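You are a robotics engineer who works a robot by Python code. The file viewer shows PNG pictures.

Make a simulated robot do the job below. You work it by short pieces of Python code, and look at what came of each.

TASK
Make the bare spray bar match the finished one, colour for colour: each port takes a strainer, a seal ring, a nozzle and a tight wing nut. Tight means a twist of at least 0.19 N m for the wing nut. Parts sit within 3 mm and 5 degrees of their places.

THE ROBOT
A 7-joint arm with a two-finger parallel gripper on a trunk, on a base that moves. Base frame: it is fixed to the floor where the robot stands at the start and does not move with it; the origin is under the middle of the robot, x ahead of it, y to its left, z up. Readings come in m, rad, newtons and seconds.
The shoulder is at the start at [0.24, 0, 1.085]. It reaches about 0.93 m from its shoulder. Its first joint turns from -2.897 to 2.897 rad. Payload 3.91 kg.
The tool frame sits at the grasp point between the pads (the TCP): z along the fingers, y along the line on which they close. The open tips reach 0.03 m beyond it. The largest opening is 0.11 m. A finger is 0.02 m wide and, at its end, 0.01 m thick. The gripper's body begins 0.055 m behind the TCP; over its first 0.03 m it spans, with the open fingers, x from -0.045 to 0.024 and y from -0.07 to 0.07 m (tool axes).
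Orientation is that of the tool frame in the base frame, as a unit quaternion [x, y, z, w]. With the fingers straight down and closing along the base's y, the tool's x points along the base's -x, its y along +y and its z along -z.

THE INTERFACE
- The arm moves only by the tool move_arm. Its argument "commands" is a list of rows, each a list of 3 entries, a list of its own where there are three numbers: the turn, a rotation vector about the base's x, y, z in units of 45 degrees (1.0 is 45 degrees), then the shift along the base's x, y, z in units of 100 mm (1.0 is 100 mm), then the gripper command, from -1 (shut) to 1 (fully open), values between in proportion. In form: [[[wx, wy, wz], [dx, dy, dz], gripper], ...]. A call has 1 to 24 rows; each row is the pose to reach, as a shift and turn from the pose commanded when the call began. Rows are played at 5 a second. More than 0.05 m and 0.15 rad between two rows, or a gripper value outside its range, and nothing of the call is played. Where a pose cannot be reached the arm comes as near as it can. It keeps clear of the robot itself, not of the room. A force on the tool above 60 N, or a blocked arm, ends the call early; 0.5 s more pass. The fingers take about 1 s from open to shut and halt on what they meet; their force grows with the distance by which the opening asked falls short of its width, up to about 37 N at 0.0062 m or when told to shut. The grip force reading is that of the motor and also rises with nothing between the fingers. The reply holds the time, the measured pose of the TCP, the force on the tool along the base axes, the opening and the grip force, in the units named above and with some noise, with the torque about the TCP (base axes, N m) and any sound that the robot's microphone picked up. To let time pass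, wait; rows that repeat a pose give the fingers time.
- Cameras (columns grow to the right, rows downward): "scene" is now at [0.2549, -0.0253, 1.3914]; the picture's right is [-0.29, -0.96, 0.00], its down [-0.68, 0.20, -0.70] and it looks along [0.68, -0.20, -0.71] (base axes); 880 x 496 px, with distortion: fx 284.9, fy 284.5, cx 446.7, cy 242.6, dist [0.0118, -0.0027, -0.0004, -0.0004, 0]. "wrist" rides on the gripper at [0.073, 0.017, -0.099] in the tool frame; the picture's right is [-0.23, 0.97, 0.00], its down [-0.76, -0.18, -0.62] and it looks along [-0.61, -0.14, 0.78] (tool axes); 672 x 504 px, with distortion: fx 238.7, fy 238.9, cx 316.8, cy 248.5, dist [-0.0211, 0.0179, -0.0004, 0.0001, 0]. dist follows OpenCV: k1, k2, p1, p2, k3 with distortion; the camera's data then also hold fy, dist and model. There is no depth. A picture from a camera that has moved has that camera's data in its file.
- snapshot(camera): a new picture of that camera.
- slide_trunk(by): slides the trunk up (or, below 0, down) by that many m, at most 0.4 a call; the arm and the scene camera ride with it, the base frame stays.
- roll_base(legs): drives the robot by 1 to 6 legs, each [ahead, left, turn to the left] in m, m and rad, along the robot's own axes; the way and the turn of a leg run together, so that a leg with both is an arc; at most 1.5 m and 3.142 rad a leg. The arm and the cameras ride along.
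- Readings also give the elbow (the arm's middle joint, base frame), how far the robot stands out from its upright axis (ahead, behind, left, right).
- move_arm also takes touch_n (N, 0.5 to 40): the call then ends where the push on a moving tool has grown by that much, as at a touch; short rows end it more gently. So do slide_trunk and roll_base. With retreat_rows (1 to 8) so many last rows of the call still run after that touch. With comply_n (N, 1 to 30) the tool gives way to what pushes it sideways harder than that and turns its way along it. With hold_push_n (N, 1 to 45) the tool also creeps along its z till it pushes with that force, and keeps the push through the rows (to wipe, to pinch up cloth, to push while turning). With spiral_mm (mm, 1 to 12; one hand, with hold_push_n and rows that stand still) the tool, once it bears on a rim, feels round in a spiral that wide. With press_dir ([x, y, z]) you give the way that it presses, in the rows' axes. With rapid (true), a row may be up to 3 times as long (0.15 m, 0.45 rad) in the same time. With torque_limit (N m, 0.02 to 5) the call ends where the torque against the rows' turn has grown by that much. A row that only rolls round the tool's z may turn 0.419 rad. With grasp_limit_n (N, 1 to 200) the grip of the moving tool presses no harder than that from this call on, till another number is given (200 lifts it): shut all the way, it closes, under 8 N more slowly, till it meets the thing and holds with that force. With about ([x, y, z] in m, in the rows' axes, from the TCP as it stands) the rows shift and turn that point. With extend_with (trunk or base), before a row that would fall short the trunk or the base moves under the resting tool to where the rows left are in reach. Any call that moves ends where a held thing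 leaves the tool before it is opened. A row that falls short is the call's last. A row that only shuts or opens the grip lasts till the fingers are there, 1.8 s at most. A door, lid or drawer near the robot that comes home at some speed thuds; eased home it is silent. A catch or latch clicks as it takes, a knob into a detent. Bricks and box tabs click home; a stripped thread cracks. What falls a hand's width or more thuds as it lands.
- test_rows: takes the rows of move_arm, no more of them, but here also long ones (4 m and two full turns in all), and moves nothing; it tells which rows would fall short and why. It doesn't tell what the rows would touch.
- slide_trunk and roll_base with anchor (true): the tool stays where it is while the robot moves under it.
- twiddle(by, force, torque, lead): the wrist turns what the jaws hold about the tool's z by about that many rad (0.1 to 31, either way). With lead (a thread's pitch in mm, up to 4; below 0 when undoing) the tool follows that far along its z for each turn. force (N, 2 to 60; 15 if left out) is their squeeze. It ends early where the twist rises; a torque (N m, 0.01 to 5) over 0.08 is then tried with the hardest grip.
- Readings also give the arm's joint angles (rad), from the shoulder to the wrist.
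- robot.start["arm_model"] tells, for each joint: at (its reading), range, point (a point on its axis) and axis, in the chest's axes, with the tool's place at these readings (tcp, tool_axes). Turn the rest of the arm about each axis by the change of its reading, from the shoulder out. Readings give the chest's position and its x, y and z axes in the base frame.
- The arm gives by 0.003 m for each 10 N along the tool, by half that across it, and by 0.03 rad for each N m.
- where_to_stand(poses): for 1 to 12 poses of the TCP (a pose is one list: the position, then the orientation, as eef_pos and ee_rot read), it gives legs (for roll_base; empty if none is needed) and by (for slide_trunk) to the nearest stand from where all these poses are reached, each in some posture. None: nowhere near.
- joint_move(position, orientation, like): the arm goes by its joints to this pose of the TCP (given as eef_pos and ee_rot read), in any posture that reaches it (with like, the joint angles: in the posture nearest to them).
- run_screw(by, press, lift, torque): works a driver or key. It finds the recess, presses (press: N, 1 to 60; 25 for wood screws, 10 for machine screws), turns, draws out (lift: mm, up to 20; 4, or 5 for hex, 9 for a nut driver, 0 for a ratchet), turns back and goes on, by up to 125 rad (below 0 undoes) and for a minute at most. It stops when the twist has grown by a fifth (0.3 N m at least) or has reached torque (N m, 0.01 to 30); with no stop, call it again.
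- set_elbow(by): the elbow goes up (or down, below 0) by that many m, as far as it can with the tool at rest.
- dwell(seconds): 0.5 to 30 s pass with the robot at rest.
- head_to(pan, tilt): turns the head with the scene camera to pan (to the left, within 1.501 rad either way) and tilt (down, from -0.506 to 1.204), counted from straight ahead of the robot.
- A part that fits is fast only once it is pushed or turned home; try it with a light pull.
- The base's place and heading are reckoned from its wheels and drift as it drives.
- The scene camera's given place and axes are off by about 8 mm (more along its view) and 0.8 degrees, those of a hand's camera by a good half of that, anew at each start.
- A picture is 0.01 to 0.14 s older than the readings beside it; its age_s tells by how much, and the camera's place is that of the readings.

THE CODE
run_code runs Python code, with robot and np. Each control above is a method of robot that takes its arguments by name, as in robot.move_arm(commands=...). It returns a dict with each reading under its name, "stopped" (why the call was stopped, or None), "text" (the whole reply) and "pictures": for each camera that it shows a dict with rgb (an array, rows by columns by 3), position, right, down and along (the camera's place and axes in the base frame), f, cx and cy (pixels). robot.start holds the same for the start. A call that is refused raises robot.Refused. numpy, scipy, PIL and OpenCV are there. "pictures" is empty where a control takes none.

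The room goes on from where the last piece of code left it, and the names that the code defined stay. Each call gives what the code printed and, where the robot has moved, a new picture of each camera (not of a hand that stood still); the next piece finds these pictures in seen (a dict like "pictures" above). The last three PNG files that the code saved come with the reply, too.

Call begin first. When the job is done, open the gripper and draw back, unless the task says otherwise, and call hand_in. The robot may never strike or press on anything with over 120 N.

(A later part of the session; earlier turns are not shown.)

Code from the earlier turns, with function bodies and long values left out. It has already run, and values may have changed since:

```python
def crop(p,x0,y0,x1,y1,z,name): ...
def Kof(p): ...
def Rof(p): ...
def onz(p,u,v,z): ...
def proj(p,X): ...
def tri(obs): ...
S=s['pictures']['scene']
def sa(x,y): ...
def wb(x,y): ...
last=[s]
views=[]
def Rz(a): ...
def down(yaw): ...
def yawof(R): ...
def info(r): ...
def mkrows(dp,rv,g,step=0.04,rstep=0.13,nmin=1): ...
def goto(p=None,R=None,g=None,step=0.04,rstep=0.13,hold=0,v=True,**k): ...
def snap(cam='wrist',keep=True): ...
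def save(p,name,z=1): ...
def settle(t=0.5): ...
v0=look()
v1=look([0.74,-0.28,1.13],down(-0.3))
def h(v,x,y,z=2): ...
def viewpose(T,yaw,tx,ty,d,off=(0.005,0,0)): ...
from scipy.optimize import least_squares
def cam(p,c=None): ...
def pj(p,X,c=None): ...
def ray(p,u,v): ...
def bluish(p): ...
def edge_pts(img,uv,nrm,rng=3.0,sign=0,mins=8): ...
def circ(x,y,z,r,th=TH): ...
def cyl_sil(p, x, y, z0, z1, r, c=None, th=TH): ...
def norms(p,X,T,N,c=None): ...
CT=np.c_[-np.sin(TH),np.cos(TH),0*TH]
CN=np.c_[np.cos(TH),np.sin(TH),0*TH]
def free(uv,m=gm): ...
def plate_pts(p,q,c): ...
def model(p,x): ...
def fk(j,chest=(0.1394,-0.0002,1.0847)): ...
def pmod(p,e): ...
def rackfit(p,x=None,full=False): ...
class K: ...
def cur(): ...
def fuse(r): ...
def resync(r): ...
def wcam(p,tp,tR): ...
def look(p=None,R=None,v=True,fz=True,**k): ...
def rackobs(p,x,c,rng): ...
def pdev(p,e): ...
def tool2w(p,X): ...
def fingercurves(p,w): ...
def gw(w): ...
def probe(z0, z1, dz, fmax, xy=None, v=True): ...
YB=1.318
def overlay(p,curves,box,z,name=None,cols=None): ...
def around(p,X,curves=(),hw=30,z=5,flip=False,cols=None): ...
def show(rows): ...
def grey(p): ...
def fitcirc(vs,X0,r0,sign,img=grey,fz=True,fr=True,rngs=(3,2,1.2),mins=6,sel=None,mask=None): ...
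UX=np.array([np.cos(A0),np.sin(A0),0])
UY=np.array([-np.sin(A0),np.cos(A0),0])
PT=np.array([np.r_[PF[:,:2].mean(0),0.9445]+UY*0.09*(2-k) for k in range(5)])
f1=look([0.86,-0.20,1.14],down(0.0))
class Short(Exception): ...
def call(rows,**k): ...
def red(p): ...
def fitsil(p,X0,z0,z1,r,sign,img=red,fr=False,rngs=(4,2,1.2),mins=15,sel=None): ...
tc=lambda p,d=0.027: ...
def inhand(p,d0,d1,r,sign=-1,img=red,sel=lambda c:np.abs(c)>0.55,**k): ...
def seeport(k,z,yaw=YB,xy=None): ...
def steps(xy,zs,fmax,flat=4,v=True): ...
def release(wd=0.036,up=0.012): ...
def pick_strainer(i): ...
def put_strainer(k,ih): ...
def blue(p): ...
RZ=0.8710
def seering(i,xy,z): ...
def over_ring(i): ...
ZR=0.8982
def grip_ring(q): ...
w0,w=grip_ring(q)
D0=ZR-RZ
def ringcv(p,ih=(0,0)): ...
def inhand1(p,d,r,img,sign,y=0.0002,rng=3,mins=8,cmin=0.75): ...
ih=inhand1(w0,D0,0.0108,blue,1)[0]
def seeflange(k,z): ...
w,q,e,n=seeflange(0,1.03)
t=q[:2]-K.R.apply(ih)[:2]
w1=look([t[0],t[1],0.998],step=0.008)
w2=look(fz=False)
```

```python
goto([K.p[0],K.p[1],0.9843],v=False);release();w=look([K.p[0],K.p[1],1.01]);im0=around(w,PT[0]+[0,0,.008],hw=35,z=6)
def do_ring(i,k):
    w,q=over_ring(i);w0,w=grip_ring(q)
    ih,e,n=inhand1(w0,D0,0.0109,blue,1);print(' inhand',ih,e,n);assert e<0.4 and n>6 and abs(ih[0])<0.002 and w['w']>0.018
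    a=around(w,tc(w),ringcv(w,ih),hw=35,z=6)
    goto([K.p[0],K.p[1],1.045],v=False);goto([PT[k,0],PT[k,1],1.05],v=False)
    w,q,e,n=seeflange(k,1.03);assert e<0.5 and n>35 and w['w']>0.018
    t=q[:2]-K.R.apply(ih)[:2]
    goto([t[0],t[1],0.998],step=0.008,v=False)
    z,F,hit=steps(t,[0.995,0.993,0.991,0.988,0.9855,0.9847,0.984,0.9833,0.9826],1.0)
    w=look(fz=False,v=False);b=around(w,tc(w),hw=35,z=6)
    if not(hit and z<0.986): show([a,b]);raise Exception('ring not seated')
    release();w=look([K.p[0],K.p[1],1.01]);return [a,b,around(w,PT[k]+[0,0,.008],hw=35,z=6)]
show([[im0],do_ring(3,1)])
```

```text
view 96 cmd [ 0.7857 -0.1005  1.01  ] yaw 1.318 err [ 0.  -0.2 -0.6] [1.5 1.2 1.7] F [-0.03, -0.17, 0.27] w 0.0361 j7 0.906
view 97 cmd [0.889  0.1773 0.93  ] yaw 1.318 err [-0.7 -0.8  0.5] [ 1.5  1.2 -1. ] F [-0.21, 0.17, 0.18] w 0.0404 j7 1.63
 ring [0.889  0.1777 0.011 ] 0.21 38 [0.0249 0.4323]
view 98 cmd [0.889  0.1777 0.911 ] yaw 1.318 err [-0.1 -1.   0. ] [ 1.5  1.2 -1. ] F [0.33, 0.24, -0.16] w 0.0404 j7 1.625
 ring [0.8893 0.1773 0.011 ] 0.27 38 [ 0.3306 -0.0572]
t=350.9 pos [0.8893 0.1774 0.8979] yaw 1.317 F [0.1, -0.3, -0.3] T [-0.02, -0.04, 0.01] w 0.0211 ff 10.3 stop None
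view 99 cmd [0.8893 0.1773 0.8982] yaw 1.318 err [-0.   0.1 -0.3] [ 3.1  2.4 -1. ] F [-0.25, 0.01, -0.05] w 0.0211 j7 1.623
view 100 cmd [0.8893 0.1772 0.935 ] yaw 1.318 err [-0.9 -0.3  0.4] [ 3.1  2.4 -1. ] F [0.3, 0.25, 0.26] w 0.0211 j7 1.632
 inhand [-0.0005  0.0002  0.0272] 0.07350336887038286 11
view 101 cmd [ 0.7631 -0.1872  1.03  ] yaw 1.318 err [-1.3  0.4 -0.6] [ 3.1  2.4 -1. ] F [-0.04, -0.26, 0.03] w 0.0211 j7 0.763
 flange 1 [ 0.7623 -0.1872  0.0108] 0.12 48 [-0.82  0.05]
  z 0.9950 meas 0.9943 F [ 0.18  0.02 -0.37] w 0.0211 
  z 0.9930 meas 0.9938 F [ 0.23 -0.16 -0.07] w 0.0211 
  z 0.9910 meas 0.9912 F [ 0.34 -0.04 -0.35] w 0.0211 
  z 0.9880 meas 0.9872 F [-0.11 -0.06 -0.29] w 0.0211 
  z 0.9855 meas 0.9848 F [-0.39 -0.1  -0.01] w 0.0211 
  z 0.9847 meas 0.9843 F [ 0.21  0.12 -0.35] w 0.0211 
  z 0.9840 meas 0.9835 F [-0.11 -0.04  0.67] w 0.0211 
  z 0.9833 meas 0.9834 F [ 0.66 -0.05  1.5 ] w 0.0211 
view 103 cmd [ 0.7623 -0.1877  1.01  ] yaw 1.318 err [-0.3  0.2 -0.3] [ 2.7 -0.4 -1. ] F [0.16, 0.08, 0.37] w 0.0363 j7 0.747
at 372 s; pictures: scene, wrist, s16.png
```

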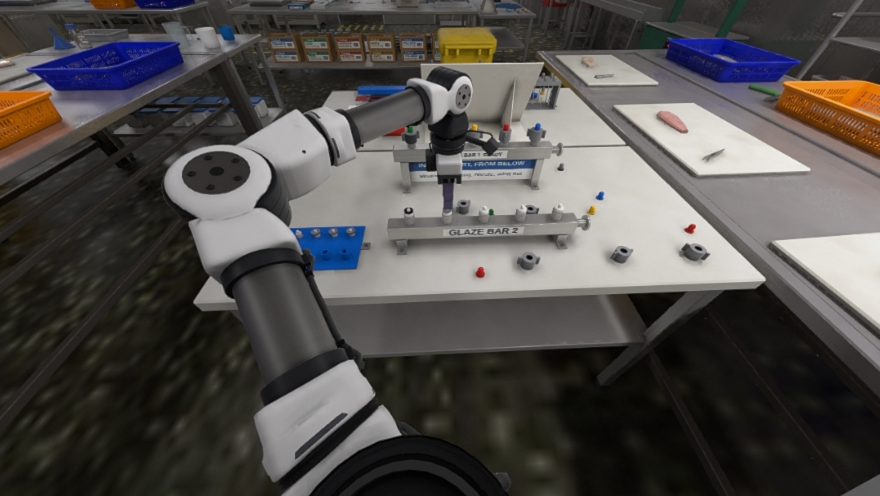

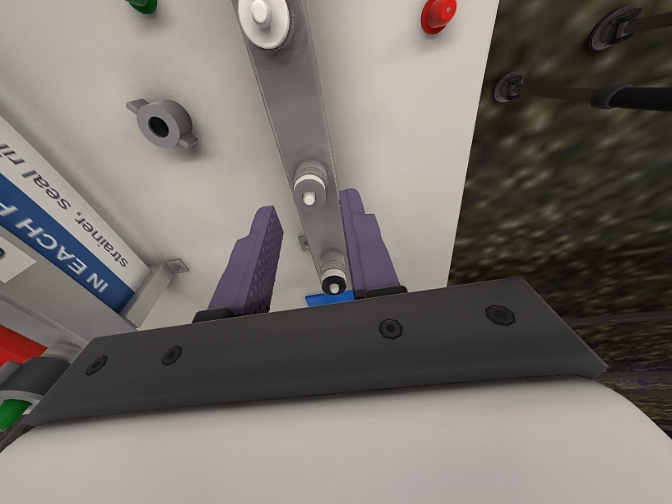

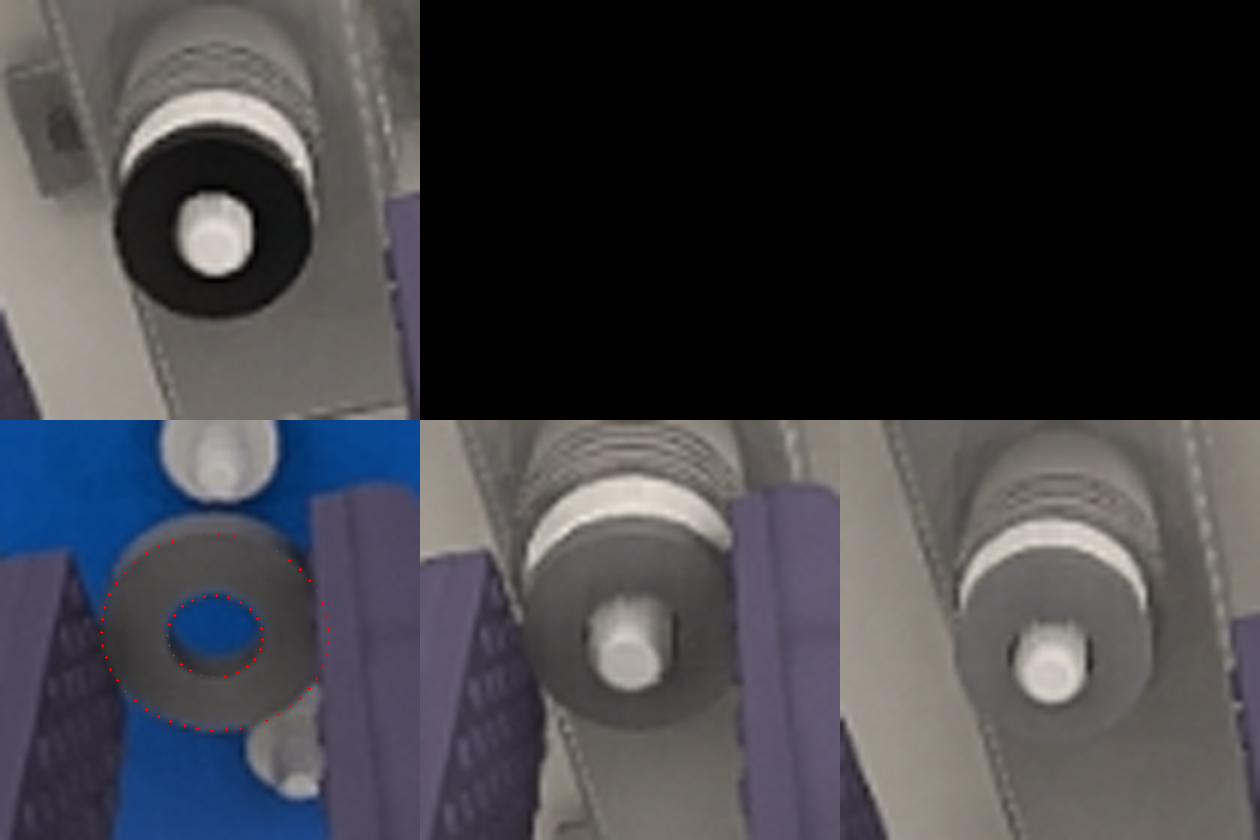

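```python
show([do_ring(2,2),do_ring(1,3),do_ring(0,4)])
```

```text
view 104 cmd [0.8778 0.1339 0.93  ] yaw 1.318 err [-0.6  0.5 -1. ] [ 1.2 -1.6 -1. ] F [0.29, 0.03, -0.05] w 0.0401 j7 1.499
 ring [0.8787 0.1336 0.011 ] 0.15 38 [ 0.8789 -0.2844]
view 105 cmd [0.8786 0.1336 0.911 ] yaw 1.318 err [-1.  -0.2 -1.6] [-0.  0. -1.] F [0.08, -0.09, 0.03] w 0.0401 j7 1.496
 ring [0.8785 0.1341 0.011 ] 0.1 39 [0.7406 0.1737]
t=381.8 pos [0.8772 0.1347 0.8981] yaw 1.317 F [-0.6, -0.1, 0.6] T [-0.04, 0.03, -0.01] w 0.0216 ff 9.7 stop None
view 106 cmd [0.8785 0.1341 0.8982] yaw 1.318 err [-1.3  0.6 -0.1] [-1.2  1.6 -1. ] F [-0.32, -0.17, -0.09] w 0.0216 j7 1.494
view 107 cmd [0.8785 0.1341 0.935 ] yaw 1.318 err [ 0.2  1.2 -0.5] [-1.2  1.6 -1. ] F [0.46, 0.15, -0.55] w 0.0216 j7 1.506
 inhand [-0.0006  0.0002  0.0272] 0.2572846233428647 11
view 108 cmd [ 0.7405 -0.2744  1.03  ] yaw 1.318 err [ 0.3  0.1 -0.9] [-1.2  1.6 -1. ] F [-0.04, -0.2, 0.14] w 0.0216 j7 0.642
 flange 2 [ 0.74   -0.2742  0.0108] 0.16 48 [-0.48  0.18]
  z 0.9950 meas 0.9951 F [ 0.06  0.01 -0.11] w 0.0216 
  z 0.9930 meas 0.9923 F [-0.07 -0.08 -0.07] w 0.0216 
  z 0.9910 meas 0.9905 F [-0.02 -0.23 -0.17] w 0.0216 
  z 0.9880 meas 0.9870 F [-0.01  0.14 -0.47] w 0.0216 
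  z 0.9855 meas 0.9851 F [-0.05 -0.11 -0.37] w 0.0216 
  z 0.9847 meas 0.9845 F [ 0.02 -0.06  0.15] w 0.0216 
  z 0.9840 meas 0.9845 F [-0.2  -0.38 -0.12] w 0.0216 
  z 0.9833 meas 0.9843 F [0.15 0.   1.84] w 0.0216 
view 110 cmd [ 0.7401 -0.2748  1.01  ] yaw 1.318 err [0.6 0.4 0.1] [-1.2  1.5 -1. ] F [-0.21, 0.4, -0.04] w 0.0366 j7 0.63
view 111 cmd [0.8666 0.0906 0.93  ] yaw 1.318 err [0.  1.3 0.3] [ 1.6  1.2 -1. ] F [-0.14, -0.32, -0.12] w 0.0404 j7 1.384
 ring [0.8661 0.0902 0.011 ] 0.16 38 [-0.4958 -0.3956]
view 112 cmd [0.8661 0.0902 0.911 ] yaw 1.318 err [-0.7  1.  -1.5] [ 1.6  1.2 -1. ] F [0.29, 0.23, 0.28] w 0.0404 j7 1.375
 ring [0.8664 0.0904 0.011 ] 0.2 38 [-0.1206 -0.1425]
t=412.9 pos [0.8656 0.0907 0.8971] yaw 1.317 F [0.5, 1.0, -0.3] T [0.03, -0.05, -0.01] w 0.0215 ff 10.5 stop None
view 113 cmd [0.8664 0.0904 0.8982] yaw 1.318 err [-0.8  0.3 -1.1] [ 1.6  1.2 -1. ] F [0.36, 0.25, -0.14] w 0.0215 j7 1.375
view 114 cmd [0.8665 0.0904 0.935 ] yaw 1.318 err [ 0.7  0.3 -0.6] [-1.2  1.5 -1. ] F [0.06, 0.49, -0.07] w 0.0215 j7 1.382
 inhand [-0.0005  0.0002  0.0272] 0.2769839340163508 11
view 115 cmd [ 0.7179 -0.3615  1.03  ] yaw 1.318 err [0.2 0.8 0.2] [-1.2  1.6 -1. ] F [0.26, 0.12, -0.09] w 0.0215 j7 0.562
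 flange 3 [ 0.7173 -0.3623  0.0108] 0.09 48 [-0.64 -0.8 ]
  z 0.9950 meas 0.9954 F [-0.38  0.35 -0.22] w 0.0215 
  z 0.9930 meas 0.9930 F [0.22 0.1  0.12] w 0.0215 
  z 0.9910 meas 0.9917 F [ 0.12 -0.03  0.23] w 0.0215 
  z 0.9880 meas 0.9884 F [-0.01 -0.23 -0.16] w 0.0215 
  z 0.9855 meas 0.9847 F [-0.16 -0.06 -0.36] w 0.0215 
  z 0.9847 meas 0.9846 F [ 0.17 -0.52  0.09] w 0.0215 
  z 0.9840 meas 0.9847 F [ 0.05  0.03 -0.18] w 0.0215 
  z 0.9833 meas 0.9845 F [0.23 0.08 1.22] w 0.0215 
view 117 cmd [ 0.7174 -0.3628  1.01  ] yaw 1.318 err [-0.2  0.2 -0.4] [ 0. -0. -1.] F [-0.36, -0.58, -0.03] w 0.0363 j7 0.548
view 118 cmd [0.8553 0.0471 0.93  ] yaw 1.318 err [-1.  -0.6 -1.4] [ 1.2 -1.6 -1. ] F [-0.09, -0.37, -0.01] w 0.0402 j7 1.271
 ring [0.8558 0.0472 0.011 ] 0.11 38 [0.4545 0.0844]
view 119 cmd [0.8558 0.0473 0.911 ] yaw 1.318 err [-0.3  1.2  1. ] [ 1.2 -1.6 -1. ] F [-0.01, 0.01, 0.2] w 0.0402 j7 1.269
 ring [0.8558 0.0462 0.011 ] 0.17 38 [ 0.4166 -0.9546]
t=444.6 pos [0.8547 0.0454 0.8991] yaw 1.317 F [-0.5, 0.2, 0.0] T [0.02, 0.03, 0.02] w 0.0217 ff 10.6 stop None
view 120 cmd [0.8558 0.0462 0.8982] yaw 1.318 err [-1.1 -0.8  0.9] [-0.  0. -1.] F [-0.08, -0.04, 0.24] w 0.0217 j7 1.264
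view 121 cmd [0.8558 0.0462 0.935 ] yaw 1.318 err [-0.5  0.2 -0.1] [-0.  0. -1.] F [-0.06, 0.24, 0.33] w 0.0217 j7 1.274
 inhand [-0.0013  0.0002  0.0272] 0.08810896281372478 11
view 122 cmd [ 0.6954 -0.4486  1.03  ] yaw 1.318 err [ 0.5 -1.1  0.5] [ 1.6  1.2 -1. ] F [0.09, 0.01, -0.09] w 0.0217 j7 0.539
 flange 4 [ 0.6947 -0.4483  0.0108] 0.13 48 [-0.68  0.28]
  z 0.9950 meas 0.9954 F [-0.03 -0.05 -0.18] w 0.0217 
  z 0.9930 meas 0.9924 F [-0.24  0.07  0.01] w 0.0217 
  z 0.9910 meas 0.9921 F [-0.15 -0.32 -0.13] w 0.0217 
  z 0.9880 meas 0.9892 F [ 0.24 -0.08 -0.3 ] w 0.0217 
  z 0.9855 meas 0.9853 F [-0.21  0.2   0.16] w 0.0217 
  z 0.9847 meas 0.9844 F [ 0.33 -0.34 -0.32] w 0.0217 
  z 0.9840 meas 0.9845 F [-0.16 -0.07 -0.29] w 0.0217 
  z 0.9833 meas 0.9841 F [-0.08 -0.19  1.56] w 0.0217 
view 124 cmd [ 0.6946 -0.4497  1.01  ] yaw 1.318 err [0.8 0.5 0.3] [1.5 1.2 1.8] F [-0.05, -0.07, -0.39] w 0.0364 j7 0.524
at 467 s; pictures: scene, wrist, s17.png
```

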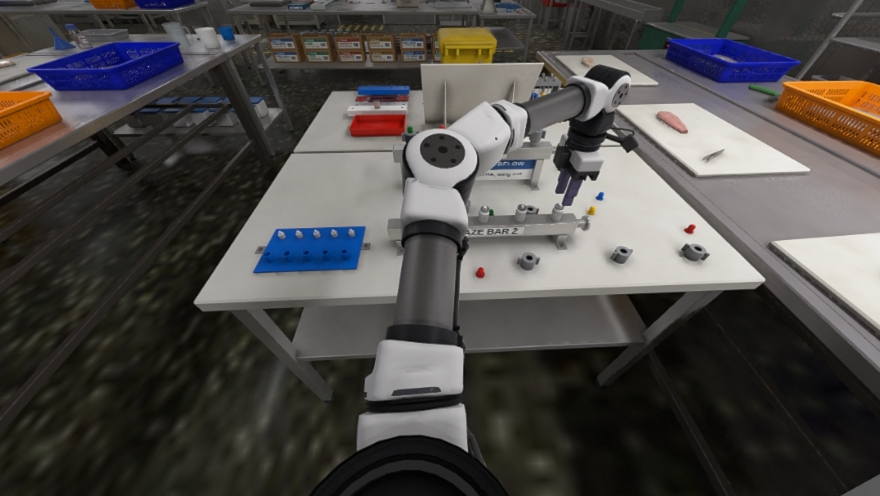

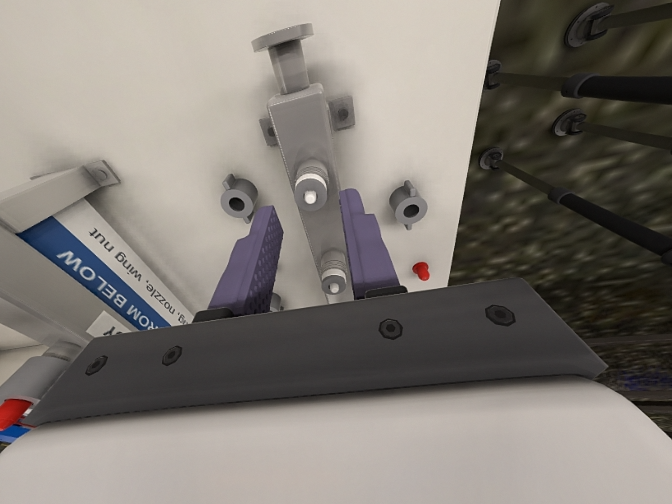

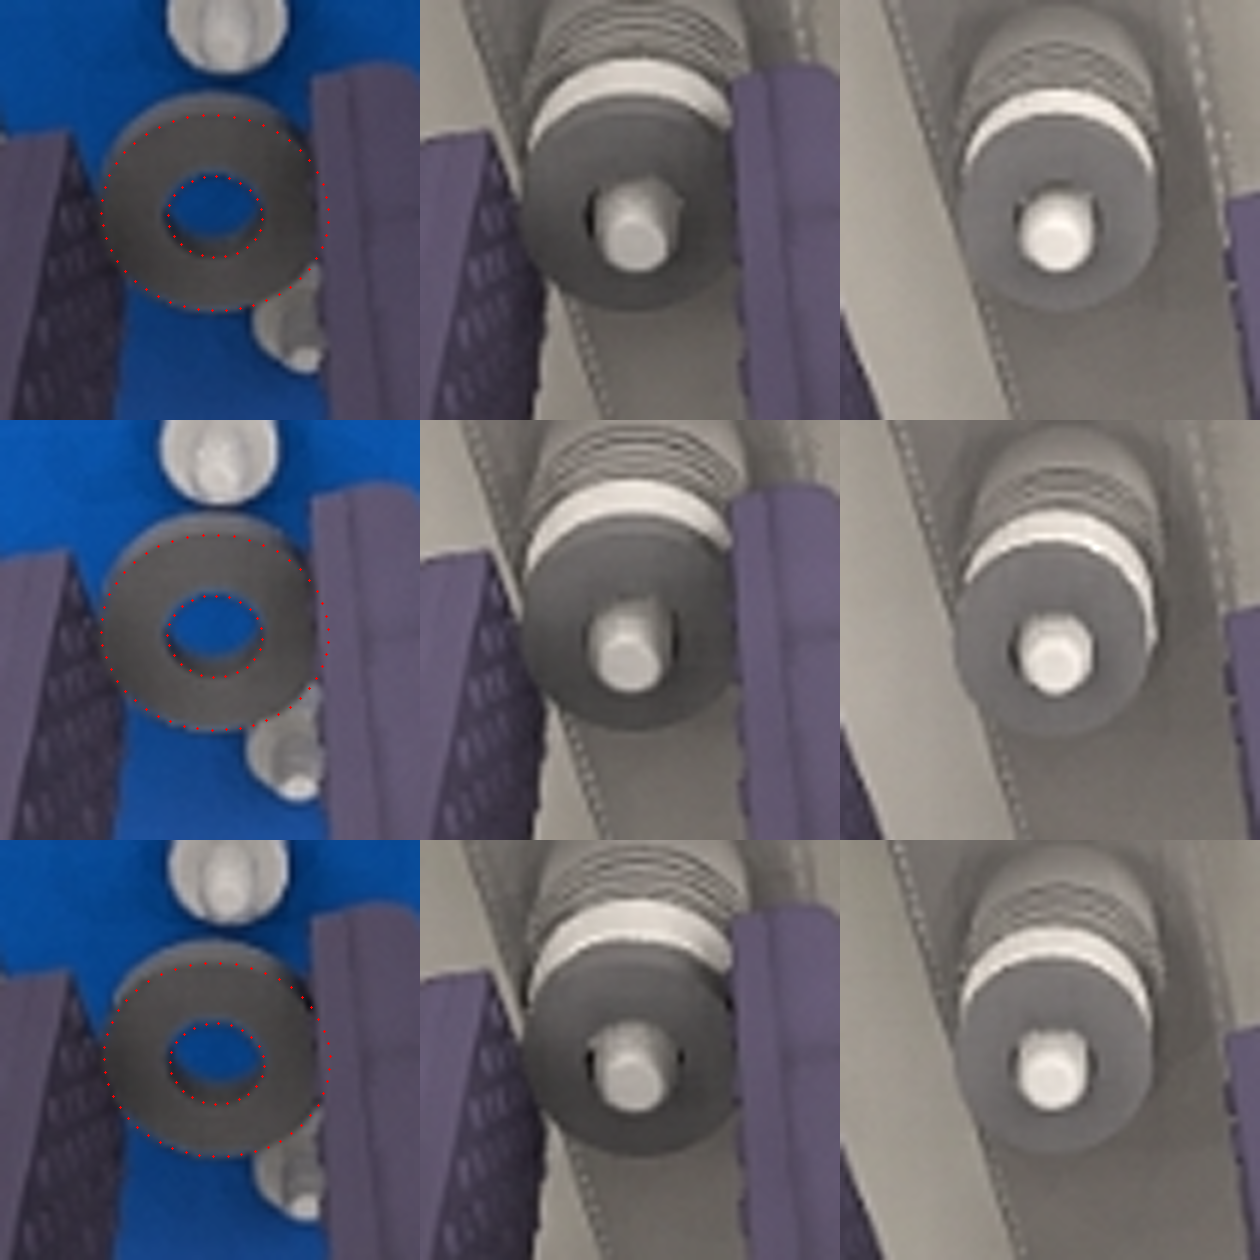

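```python
def tab(X): X=np.array(X);return np.array([X[:2]@UX[:2],X[:2]@UY[:2]])
NZ={'redA':onz(v0,352,110,0.862),'redB':onz(v0,92,257,0.862),'green':onz(v1,309,190,0.862),'yellow':onz(v1,158,230,0.862),'blue':onz(v1,157,261,0.862),'grey':onz(v1,226,305,0.862)}
NT={}
for n,o in {'A':[(v0,278,154),h(v1,424,132)],'B':[(v0,152,198),h(v1,118,264)],'D':[(v0,386,245),h(v1,720,398),h(f1,533,286)],'E':[(v0,289,249),h(v1,488,417),h(f1,240,220)]}.items():
    NT[n],e=tri(o);print(n,NT[n],tab(NT[n]),np.round(e,4))
NT['C']=onz(v0,62,221,0.879);print(NT['C'],tab(NT['C']))
for n,X in NZ.items(): print(n,X,tab(X))
print('ports',[tab(p) for p in PT])
print('edge',tab(onz(v0,300,78,0.85)),tab(onz(v0,100,155,0.85)))
fb=[tri([h(f1,*a),(S,*b)]) for a,b in[((599,590),(442,131)),((455,588),(474,129)),((158,583),(537,128))]];print(fb,[tab(a[0]) for a in fb])
poses=[list(map(float,np.r_[X[:2],z,down(YB).as_quat()])) for X,z in[(NZ['blue'],0.89),(NZ['blue'],1.05),(NZ['redB'],0.89),(NT['C'],1.05),(NT['D'],1.05),(NZ['redA'],0.89),(PT[0],1.08),(PT[4],1.0)]]
print(robot.where_to_stand(poses=poses)['text'])
```

```text
A [ 0.6284 -0.3502  0.8742] [ 0.6962 -0.1814] [0. 0.]
B [ 0.5803 -0.574   0.8783] [ 0.7057 -0.4102] [0.0005 0.0005]
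D [ 0.8679 -0.2697  0.8797] [ 0.9078 -0.0435] [0.0007 0.0012 0.0005]
E [ 0.789  -0.441   0.8752] [ 0.8743 -0.229 ] [0.0024 0.0012 0.0014]
[ 0.5302 -0.7505  0.879 ] [ 0.7015 -0.5935]
redA [ 0.6335 -0.2301  0.862 ] [ 0.671  -0.0639]
redB [ 0.6064 -0.818   0.862 ] [ 0.7922 -0.6397]
green [ 0.8212 -0.3363  0.862 ] [ 0.8793 -0.1196]
yellow [ 0.7497 -0.6162  0.862 ] [ 0.8803 -0.4085]
blue [ 0.7986 -0.6844  0.862 ] [ 0.9447 -0.4622]
grey [ 0.9751 -0.6634  0.862 ] [ 1.1103 -0.3977]
ports [array([0.7857, 0.1001]), array([0.7857, 0.0101]), array([ 0.7857, -0.0799]), array([ 0.7857, -0.1699]), array([ 0.7857, -0.2599])]
edge [ 0.6178 -0.123 ] [ 0.6281 -0.4621]
[(array([ 0.9943, -0.2393,  1.0527]), [0.00656056339616925, 0.006560563396169119]), (array([ 0.9632, -0.3151,  1.0622]), [0.0019083359117562967, 0.0019083359117564951]), (array([ 0.9346, -0.489 ,  1.0526]), [0.0011932837059469405, 0.0011932837059469112])] [array([1.0226, 0.0177]), array([ 1.0114, -0.0635]), array([ 1.0274, -0.239 ])]
legs: [[0.15, -0.375, 0.0]]
by: 0.0
at 467 s; pictures: scene, wrist
```

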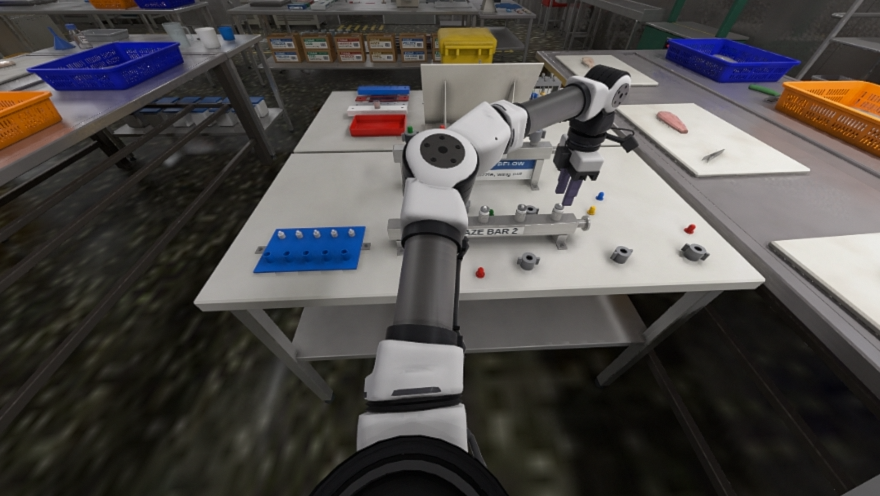

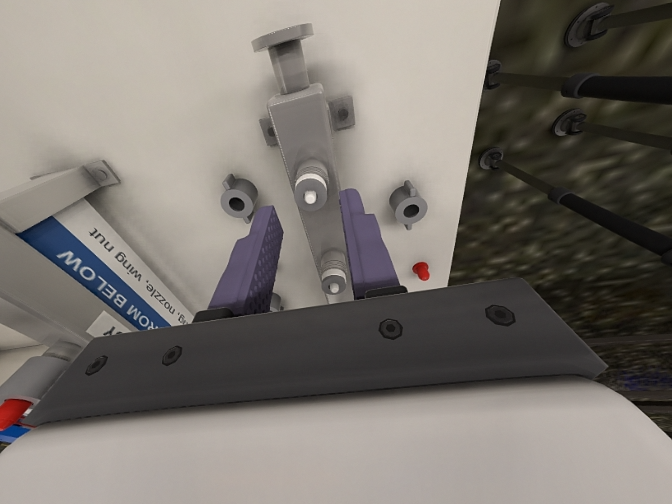

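```python
goto([K.p[0],K.p[1],1.10]);goto([0.66,-0.20,1.12])
r=robot.head_to(pan=-1.35,tilt=1.1);p=snap('scene',keep=False);save(p,'h1.png',1.5)
for X in([0,-0.35,0],[0,-0.69,0],[0.34,-0.35,0],[0.24,-0.6,0]): print(X,proj(p,X))
r=robot.head_to(pan=-1.5,tilt=0.6);p=snap('scene',keep=False);save(p,'h2.png',1.5)
for X in([0,-0.69,0],[0,-0.69,0.85],[0,-1,0.85]): print(X,proj(p,X))
```

```text
t=467.7 pos [ 0.6944 -0.4513  1.0999] yaw 1.320 F [0.6, -0.4, 1.0] T [0.02, 0.01, 0.03] w 0.0364 ff 0.1 stop None
t=469.5 pos [ 0.6591 -0.2005  1.1176] yaw 1.320 F [-0.3, -1.2, 0.1] T [-0.01, -0.05, -0.01] w 0.0364 ff 0.0 stop None
[0, -0.35, 0] [[499.3098 330.8011]]
[0, -0.69, 0] [[508.4366 264.4269]]
[0.34, -0.35, 0] [[427.9928 314.4709]]
[0.24, -0.6, 0] [[459.2668 270.7425]]
[0, -0.69, 0] [[495.9157 428.3305]]
[0, -0.69, 0.85] [[525.7541 287.886 ]]
[0, -1, 0.85] [[512.4725 229.0699]]
at 472 s; pictures: scene, wrist, h1.png, h2.png
```

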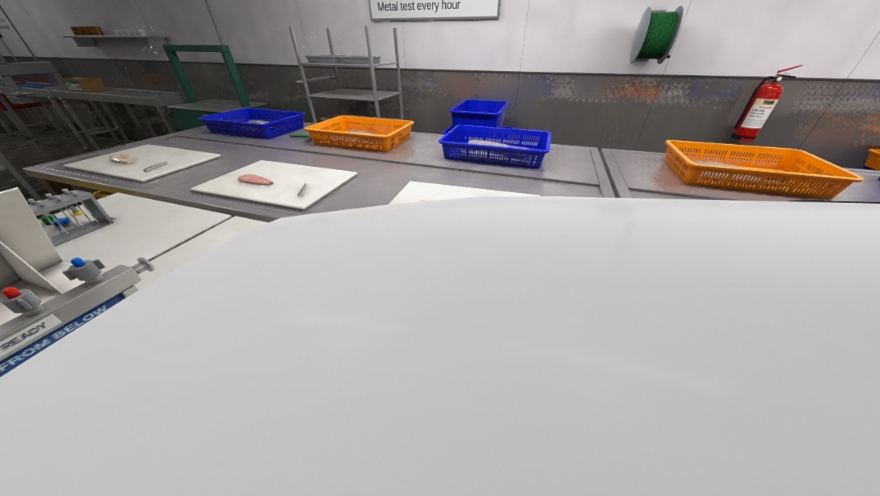

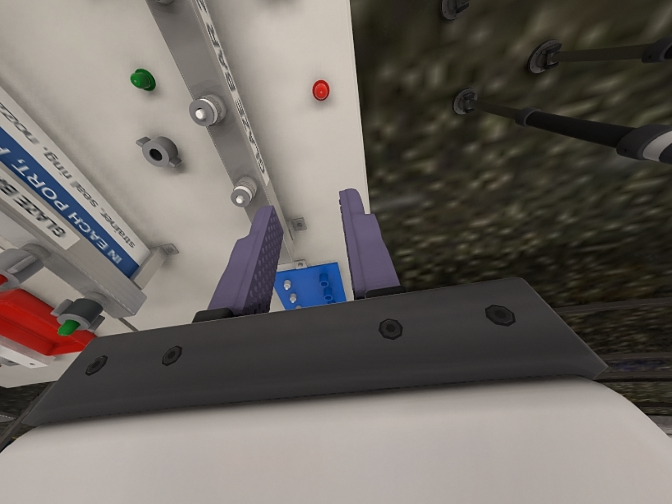

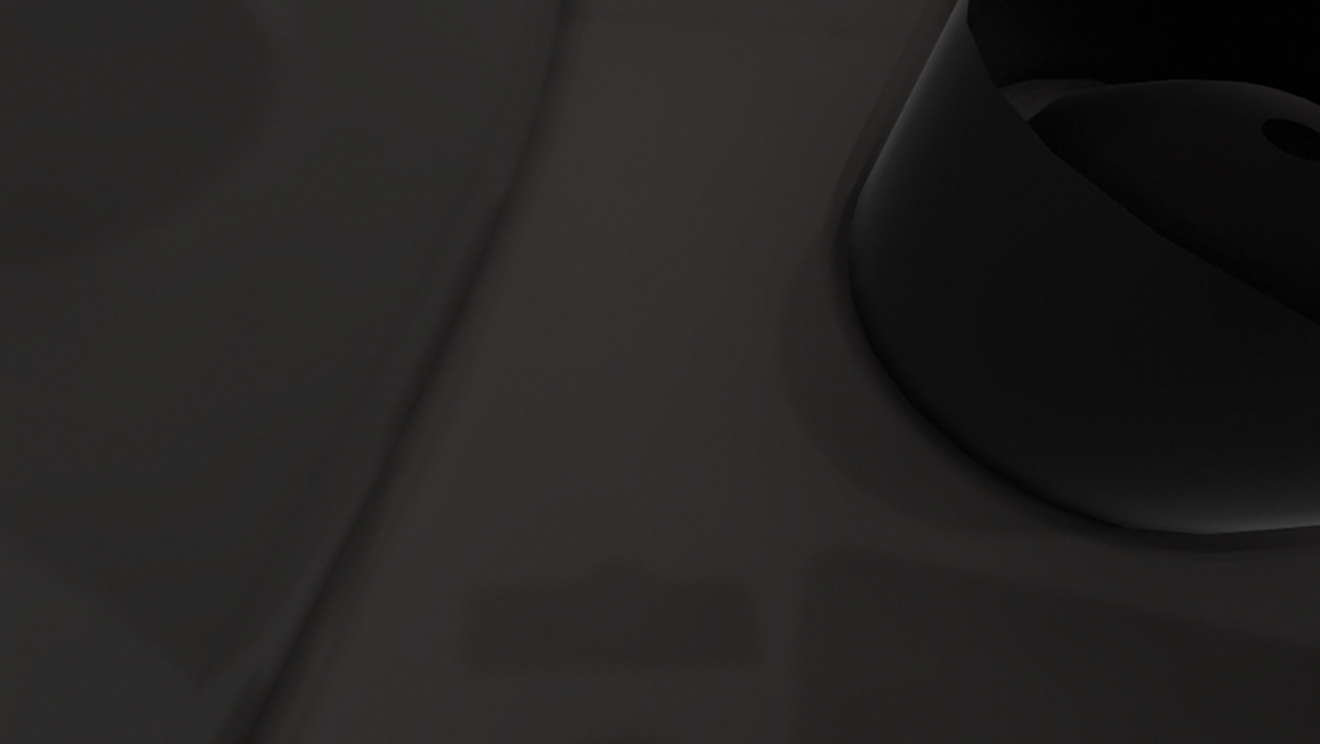

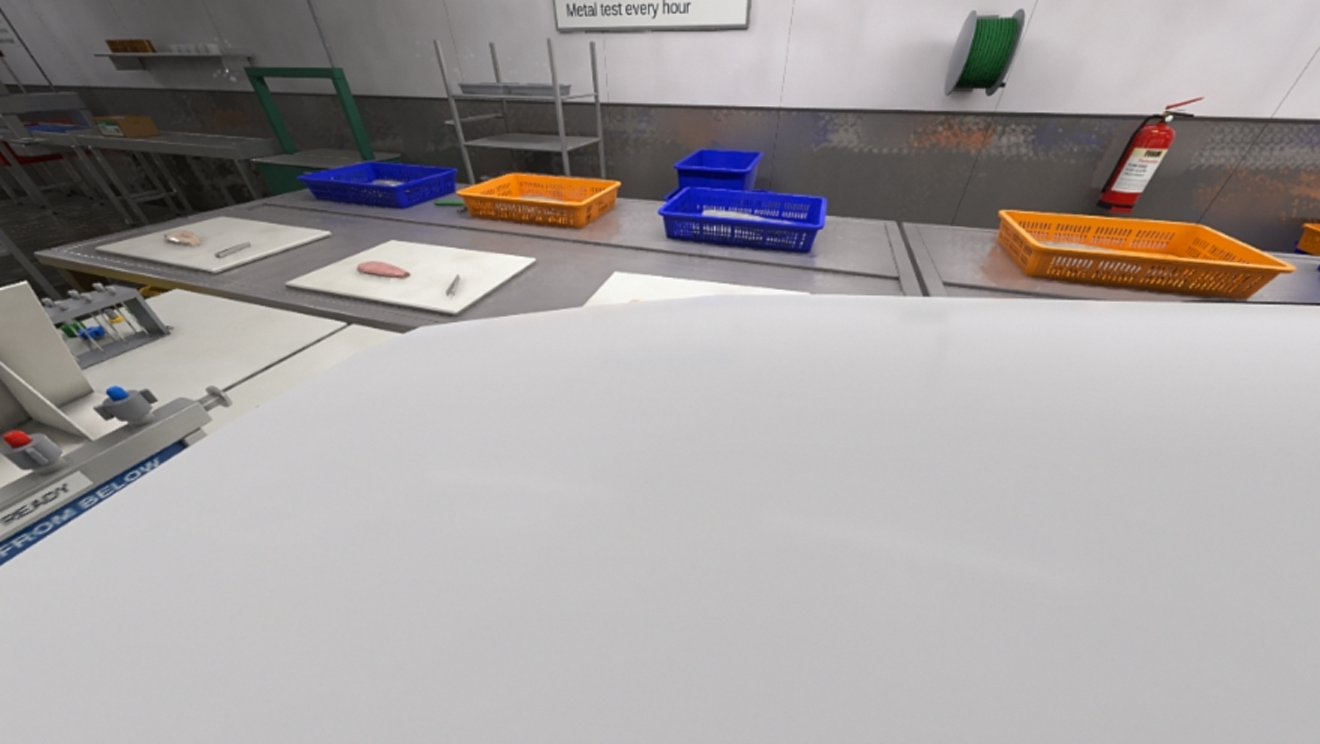

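```python
robot.head_to(pan=-0.6,tilt=0.8)
w=look();print(tri([(views[124],490,158),(w,465,101)]),tri([(views[124],567,122),(w,542,56)]),tri([(views[124],553,195),(w,521,117)]))
look([0.55,-0.38,1.14],down(2.6));w=look([0.50,-0.40,1.14],down(3.9))
cv=[circ(0,-0.35,0,0.34,np.linspace(0,6.28,120)),circ(0,0,0,0.34,np.linspace(0,6.28,120))]
show(overlay(w,cv,(0,0,672,400),2))
```

```text
view 125 cmd [ 0.66 -0.2   1.12] yaw 1.318 err [-0.7 -0.6 -2.5] [1.5 1.2 1.8] F [-0.12, -0.07, -0.17] w 0.0364 j7 0.531
(array([0.1205, 0.1716, 0.0025]), [0.0011923676168638067, 0.0011923676168639258]) (array([-0.1445,  0.1448,  0.0232]), [0.0009216041766696263, 0.0009216041766694974]) (array([0.1323, 0.1587, 0.3858]), [0.0006091373939357045, 0.000609137393935747])
view 126 cmd [ 0.55 -0.38  1.14] yaw 2.600 err [ 0.3  0.2 -0.3] [ 8.7  1.7 -1.2] F [-0.27, -0.24, -0.05] w 0.0364 j7 -1.126
view 127 cmd [ 0.5  -0.4   1.14] yaw -2.383 err [-0.6 -0.2 -0.4] [ 1.8  0.7 -2.2] F [0.3, -0.38, -0.38] w 0.0364 j7 -2.559
at 481 s; pictures: scene, wrist, s18.png
```

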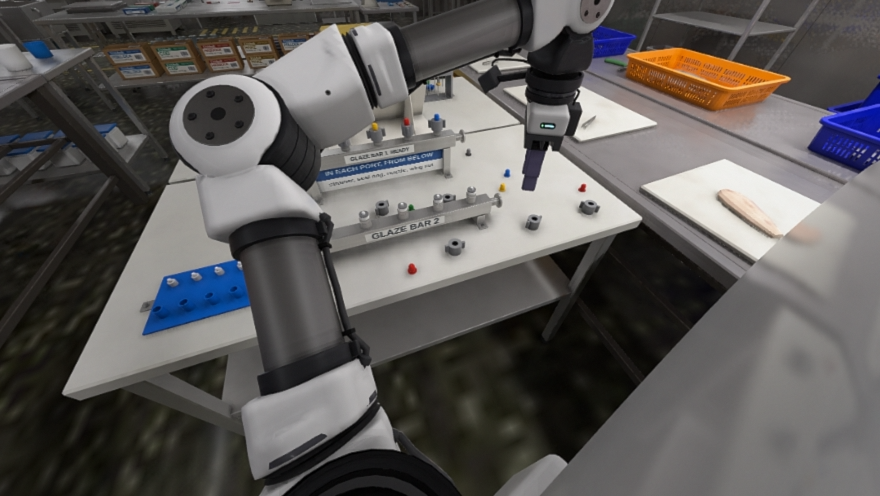

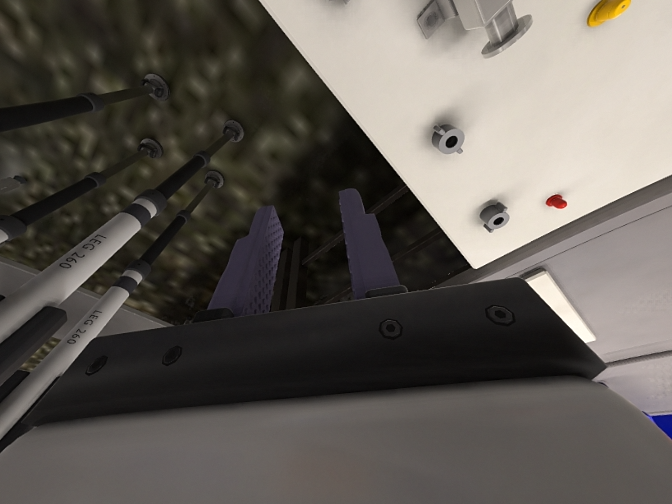

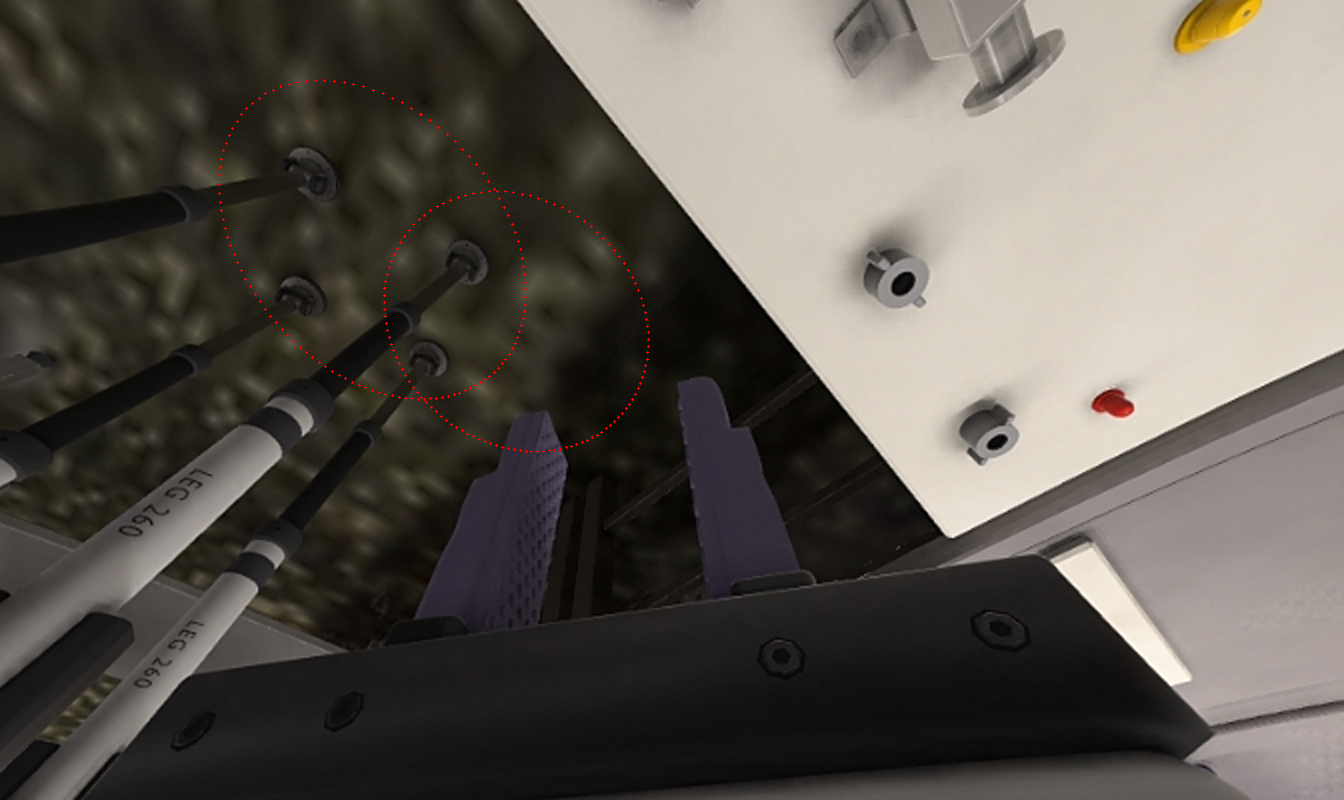

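```python
goto([0.58,-0.30,1.14],down(2.6));goto([0.66,-0.08,1.14],down(YB))
r=robot.roll_base(legs=[[0.02,-0.30,0.0]]);print(r['text']);last[0]=r
robot.head_to(pan=-0.25,tilt=0.8)
resync(settle(1.0));w=look()
show(overlay(w,[circ(*p[:2],0.9567,0.011) for p in PT],(100,0,560,320),3))
```

```text
t=483.1 pos [ 0.5801 -0.3002  1.1407] yaw 2.601 F [-0.5, 0.1, 0.3] T [-0.04, 0.01, 0.01] w 0.0364 ff 0.1 stop None
t=485.6 pos [ 0.6595 -0.0804  1.1401] yaw 1.311 F [-0.4, 1.2, -0.5] T [0.04, 0.02, 0.0] w 0.0364 ff 0.1 stop None
time_s: 488.7
eef_pos: [0.6783, -0.382, 1.1381]
ee_rot: [-0.61, 0.793, -0.002, 0.0]
contact_force: [-0.9, -0.1, 0.1]
torque: [0.0, 0.0, 0.0]
width: 0.0364
finger_force: 0.1
joint angles: [-0.789, 1.909, 1.114, 1.794, 1.115, 1.906, 0.661]
elbow: [0.5214, -0.0872, 1.2094]
trunk travel left (down, up): [-0.591, 0.091]
robot x, y, heading: [0.0175, -0.2991, -0.006]
stands out: [0.72, 0.34, 0.34, 0.34]
chest position: [0.159, -0.2995, 1.0766]
chest axes: [[1.0, -0.0029, 0.0001], [0.0029, 1.0, 0.0002], [-0.0001, -0.0002, 1.0]]
head pan, tilt: [-0.602, 0.799]
view 128 cmd [ 0.6784 -0.3821  1.138 ] yaw 1.311 err [0. 0. 0.] [0. 0. 0.] F [-0.03, -0.13, 0.17] w 0.0364 j7 0.661
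at 491 s; pictures: scene, wrist, s19.png
```

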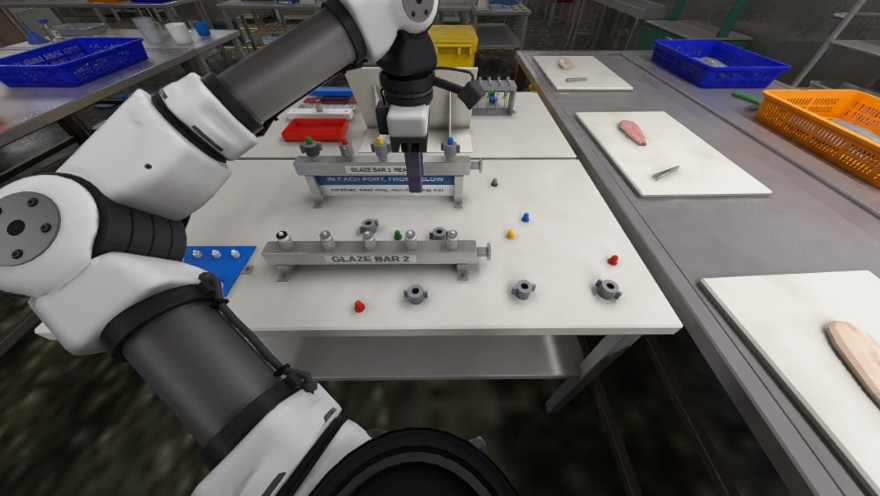

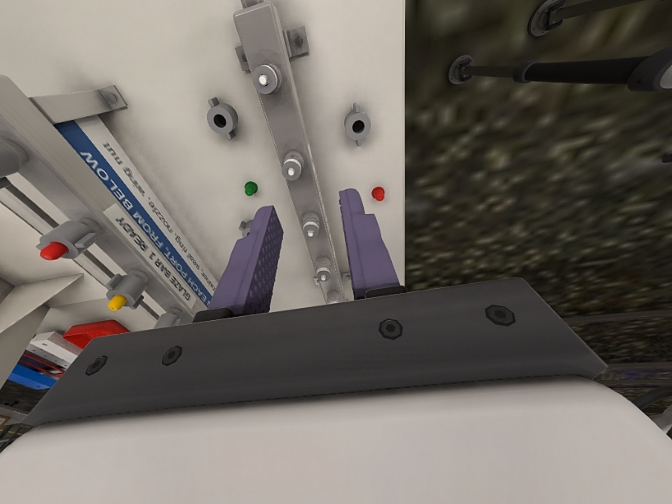

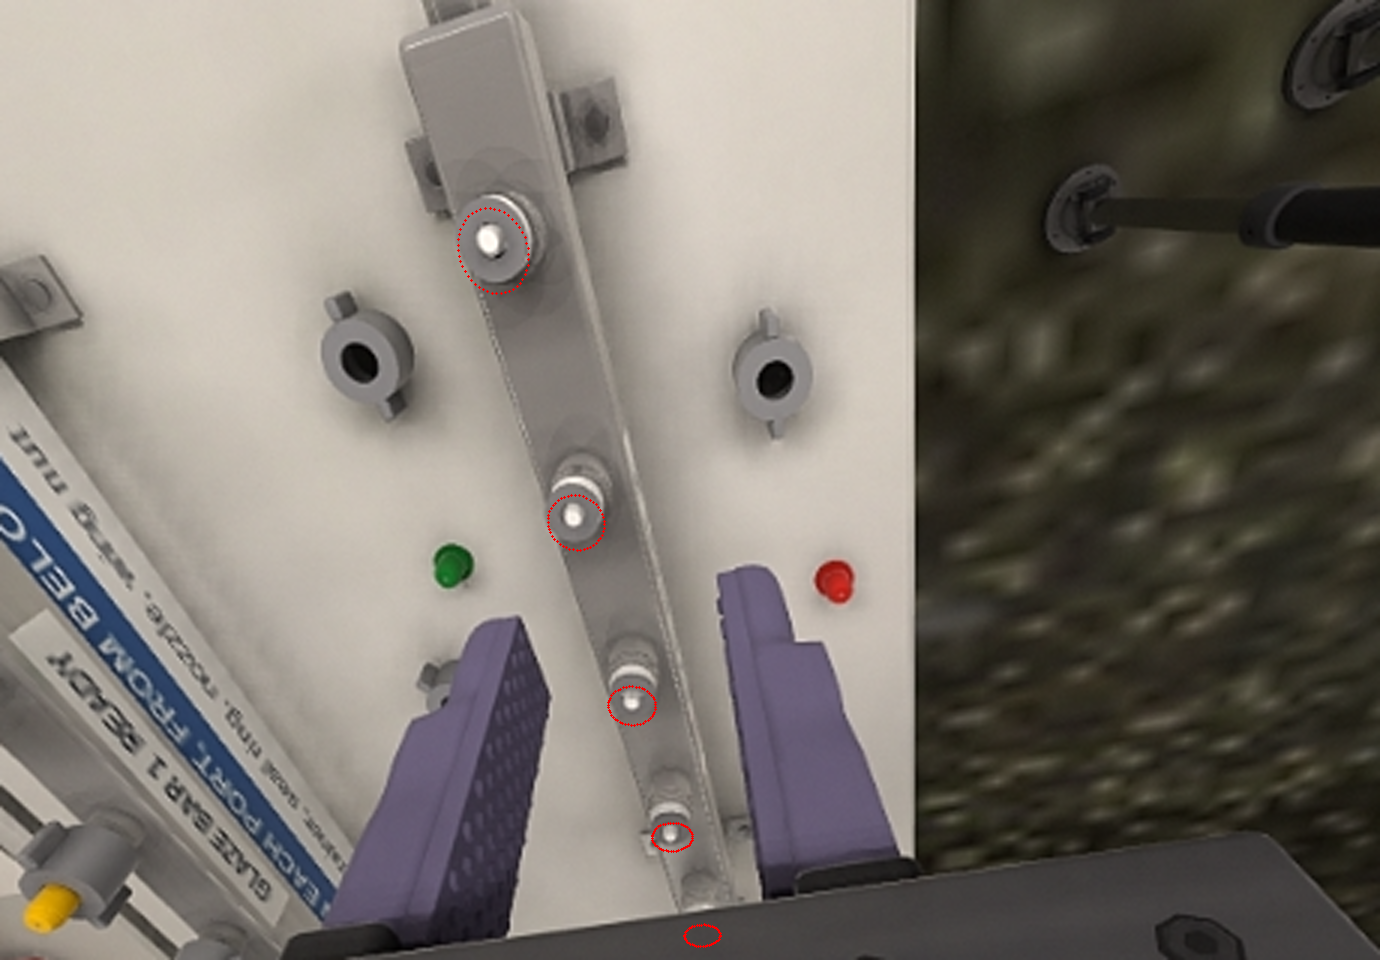

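```python
look([0.66,-0.30,1.06],down(YB))
n1=look([NZ['redA'][0],NZ['redA'][1],1.0],down(YB),g=gw(0.06))
n2=look([NZ['redA'][0],NZ['redA'][1],0.93])
n3=look(NZ['redA']-0.04*UY+[0,0,0.07])
n4=look(NT['A']*[1,1,0]+[0,0,0.95])
n5=look(NT['A']*[1,1,0]-0.045*UY+[0,0,0.94])
n6=look(NT['A']*[1,1,0]+0.06*UY+[0,0,0.95])
show([[around(p,NZ['redA'],hw=30,z=8,flip=True) for p in(n1,n2,n3)],[around(p,NT['A']-[0,0,.008],hw=48,z=5,flip=True) for p in(n6,n4,n5)]])
```

```text
view 129 cmd [ 0.6597 -0.2999  1.0605] yaw 1.319 err [-0.6  0.2  0.9] [-1.1 -2.2  1. ] F [-0.19, 0.3, 0.24] w 0.0364 j7 0.794
view 130 cmd [ 0.6334 -0.2301  0.9998] yaw 1.319 err [-0.2  0.2 -0.6] [4.1 1.4 1.3] F [0.1, -0.08, -0.3] w 0.0603 j7 0.908
view 131 cmd [ 0.6337 -0.2303  0.9305] yaw 1.319 err [ 0.8 -0.7  1.8] [3.2 1.1 1. ] F [-0.12, 0.2, -0.13] w 0.0603 j7 0.892
view 132 cmd [ 0.6235 -0.269   0.9323] yaw 1.320 err [-0.2 -0.8  1.3] [ 1.3 -0.1  3. ] F [0.07, 0.13, 0.05] w 0.0603 j7 0.771
view 133 cmd [ 0.6286 -0.3501  0.9501] yaw 1.320 err [0.8 0.7 0.7] [2.4 1.  0.2] F [-0.04, 0.33, 0.14] w 0.0603 j7 0.576
view 134 cmd [ 0.6172 -0.3938  0.9401] yaw 1.320 err [ 0.5 -0.2  0.8] [2.1 0.8 0.2] F [0.23, 0.08, -0.37] w 0.0603 j7 0.452
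view 135 cmd [ 0.6435 -0.2921  0.9502] yaw 1.320 err [0.  0.1 1.4] [-0.6  1.   0.2] F [-0.01, 0.03, 0.12] w 0.0603 j7 0.749
at 502 s; pictures: scene, wrist, s20.png
```

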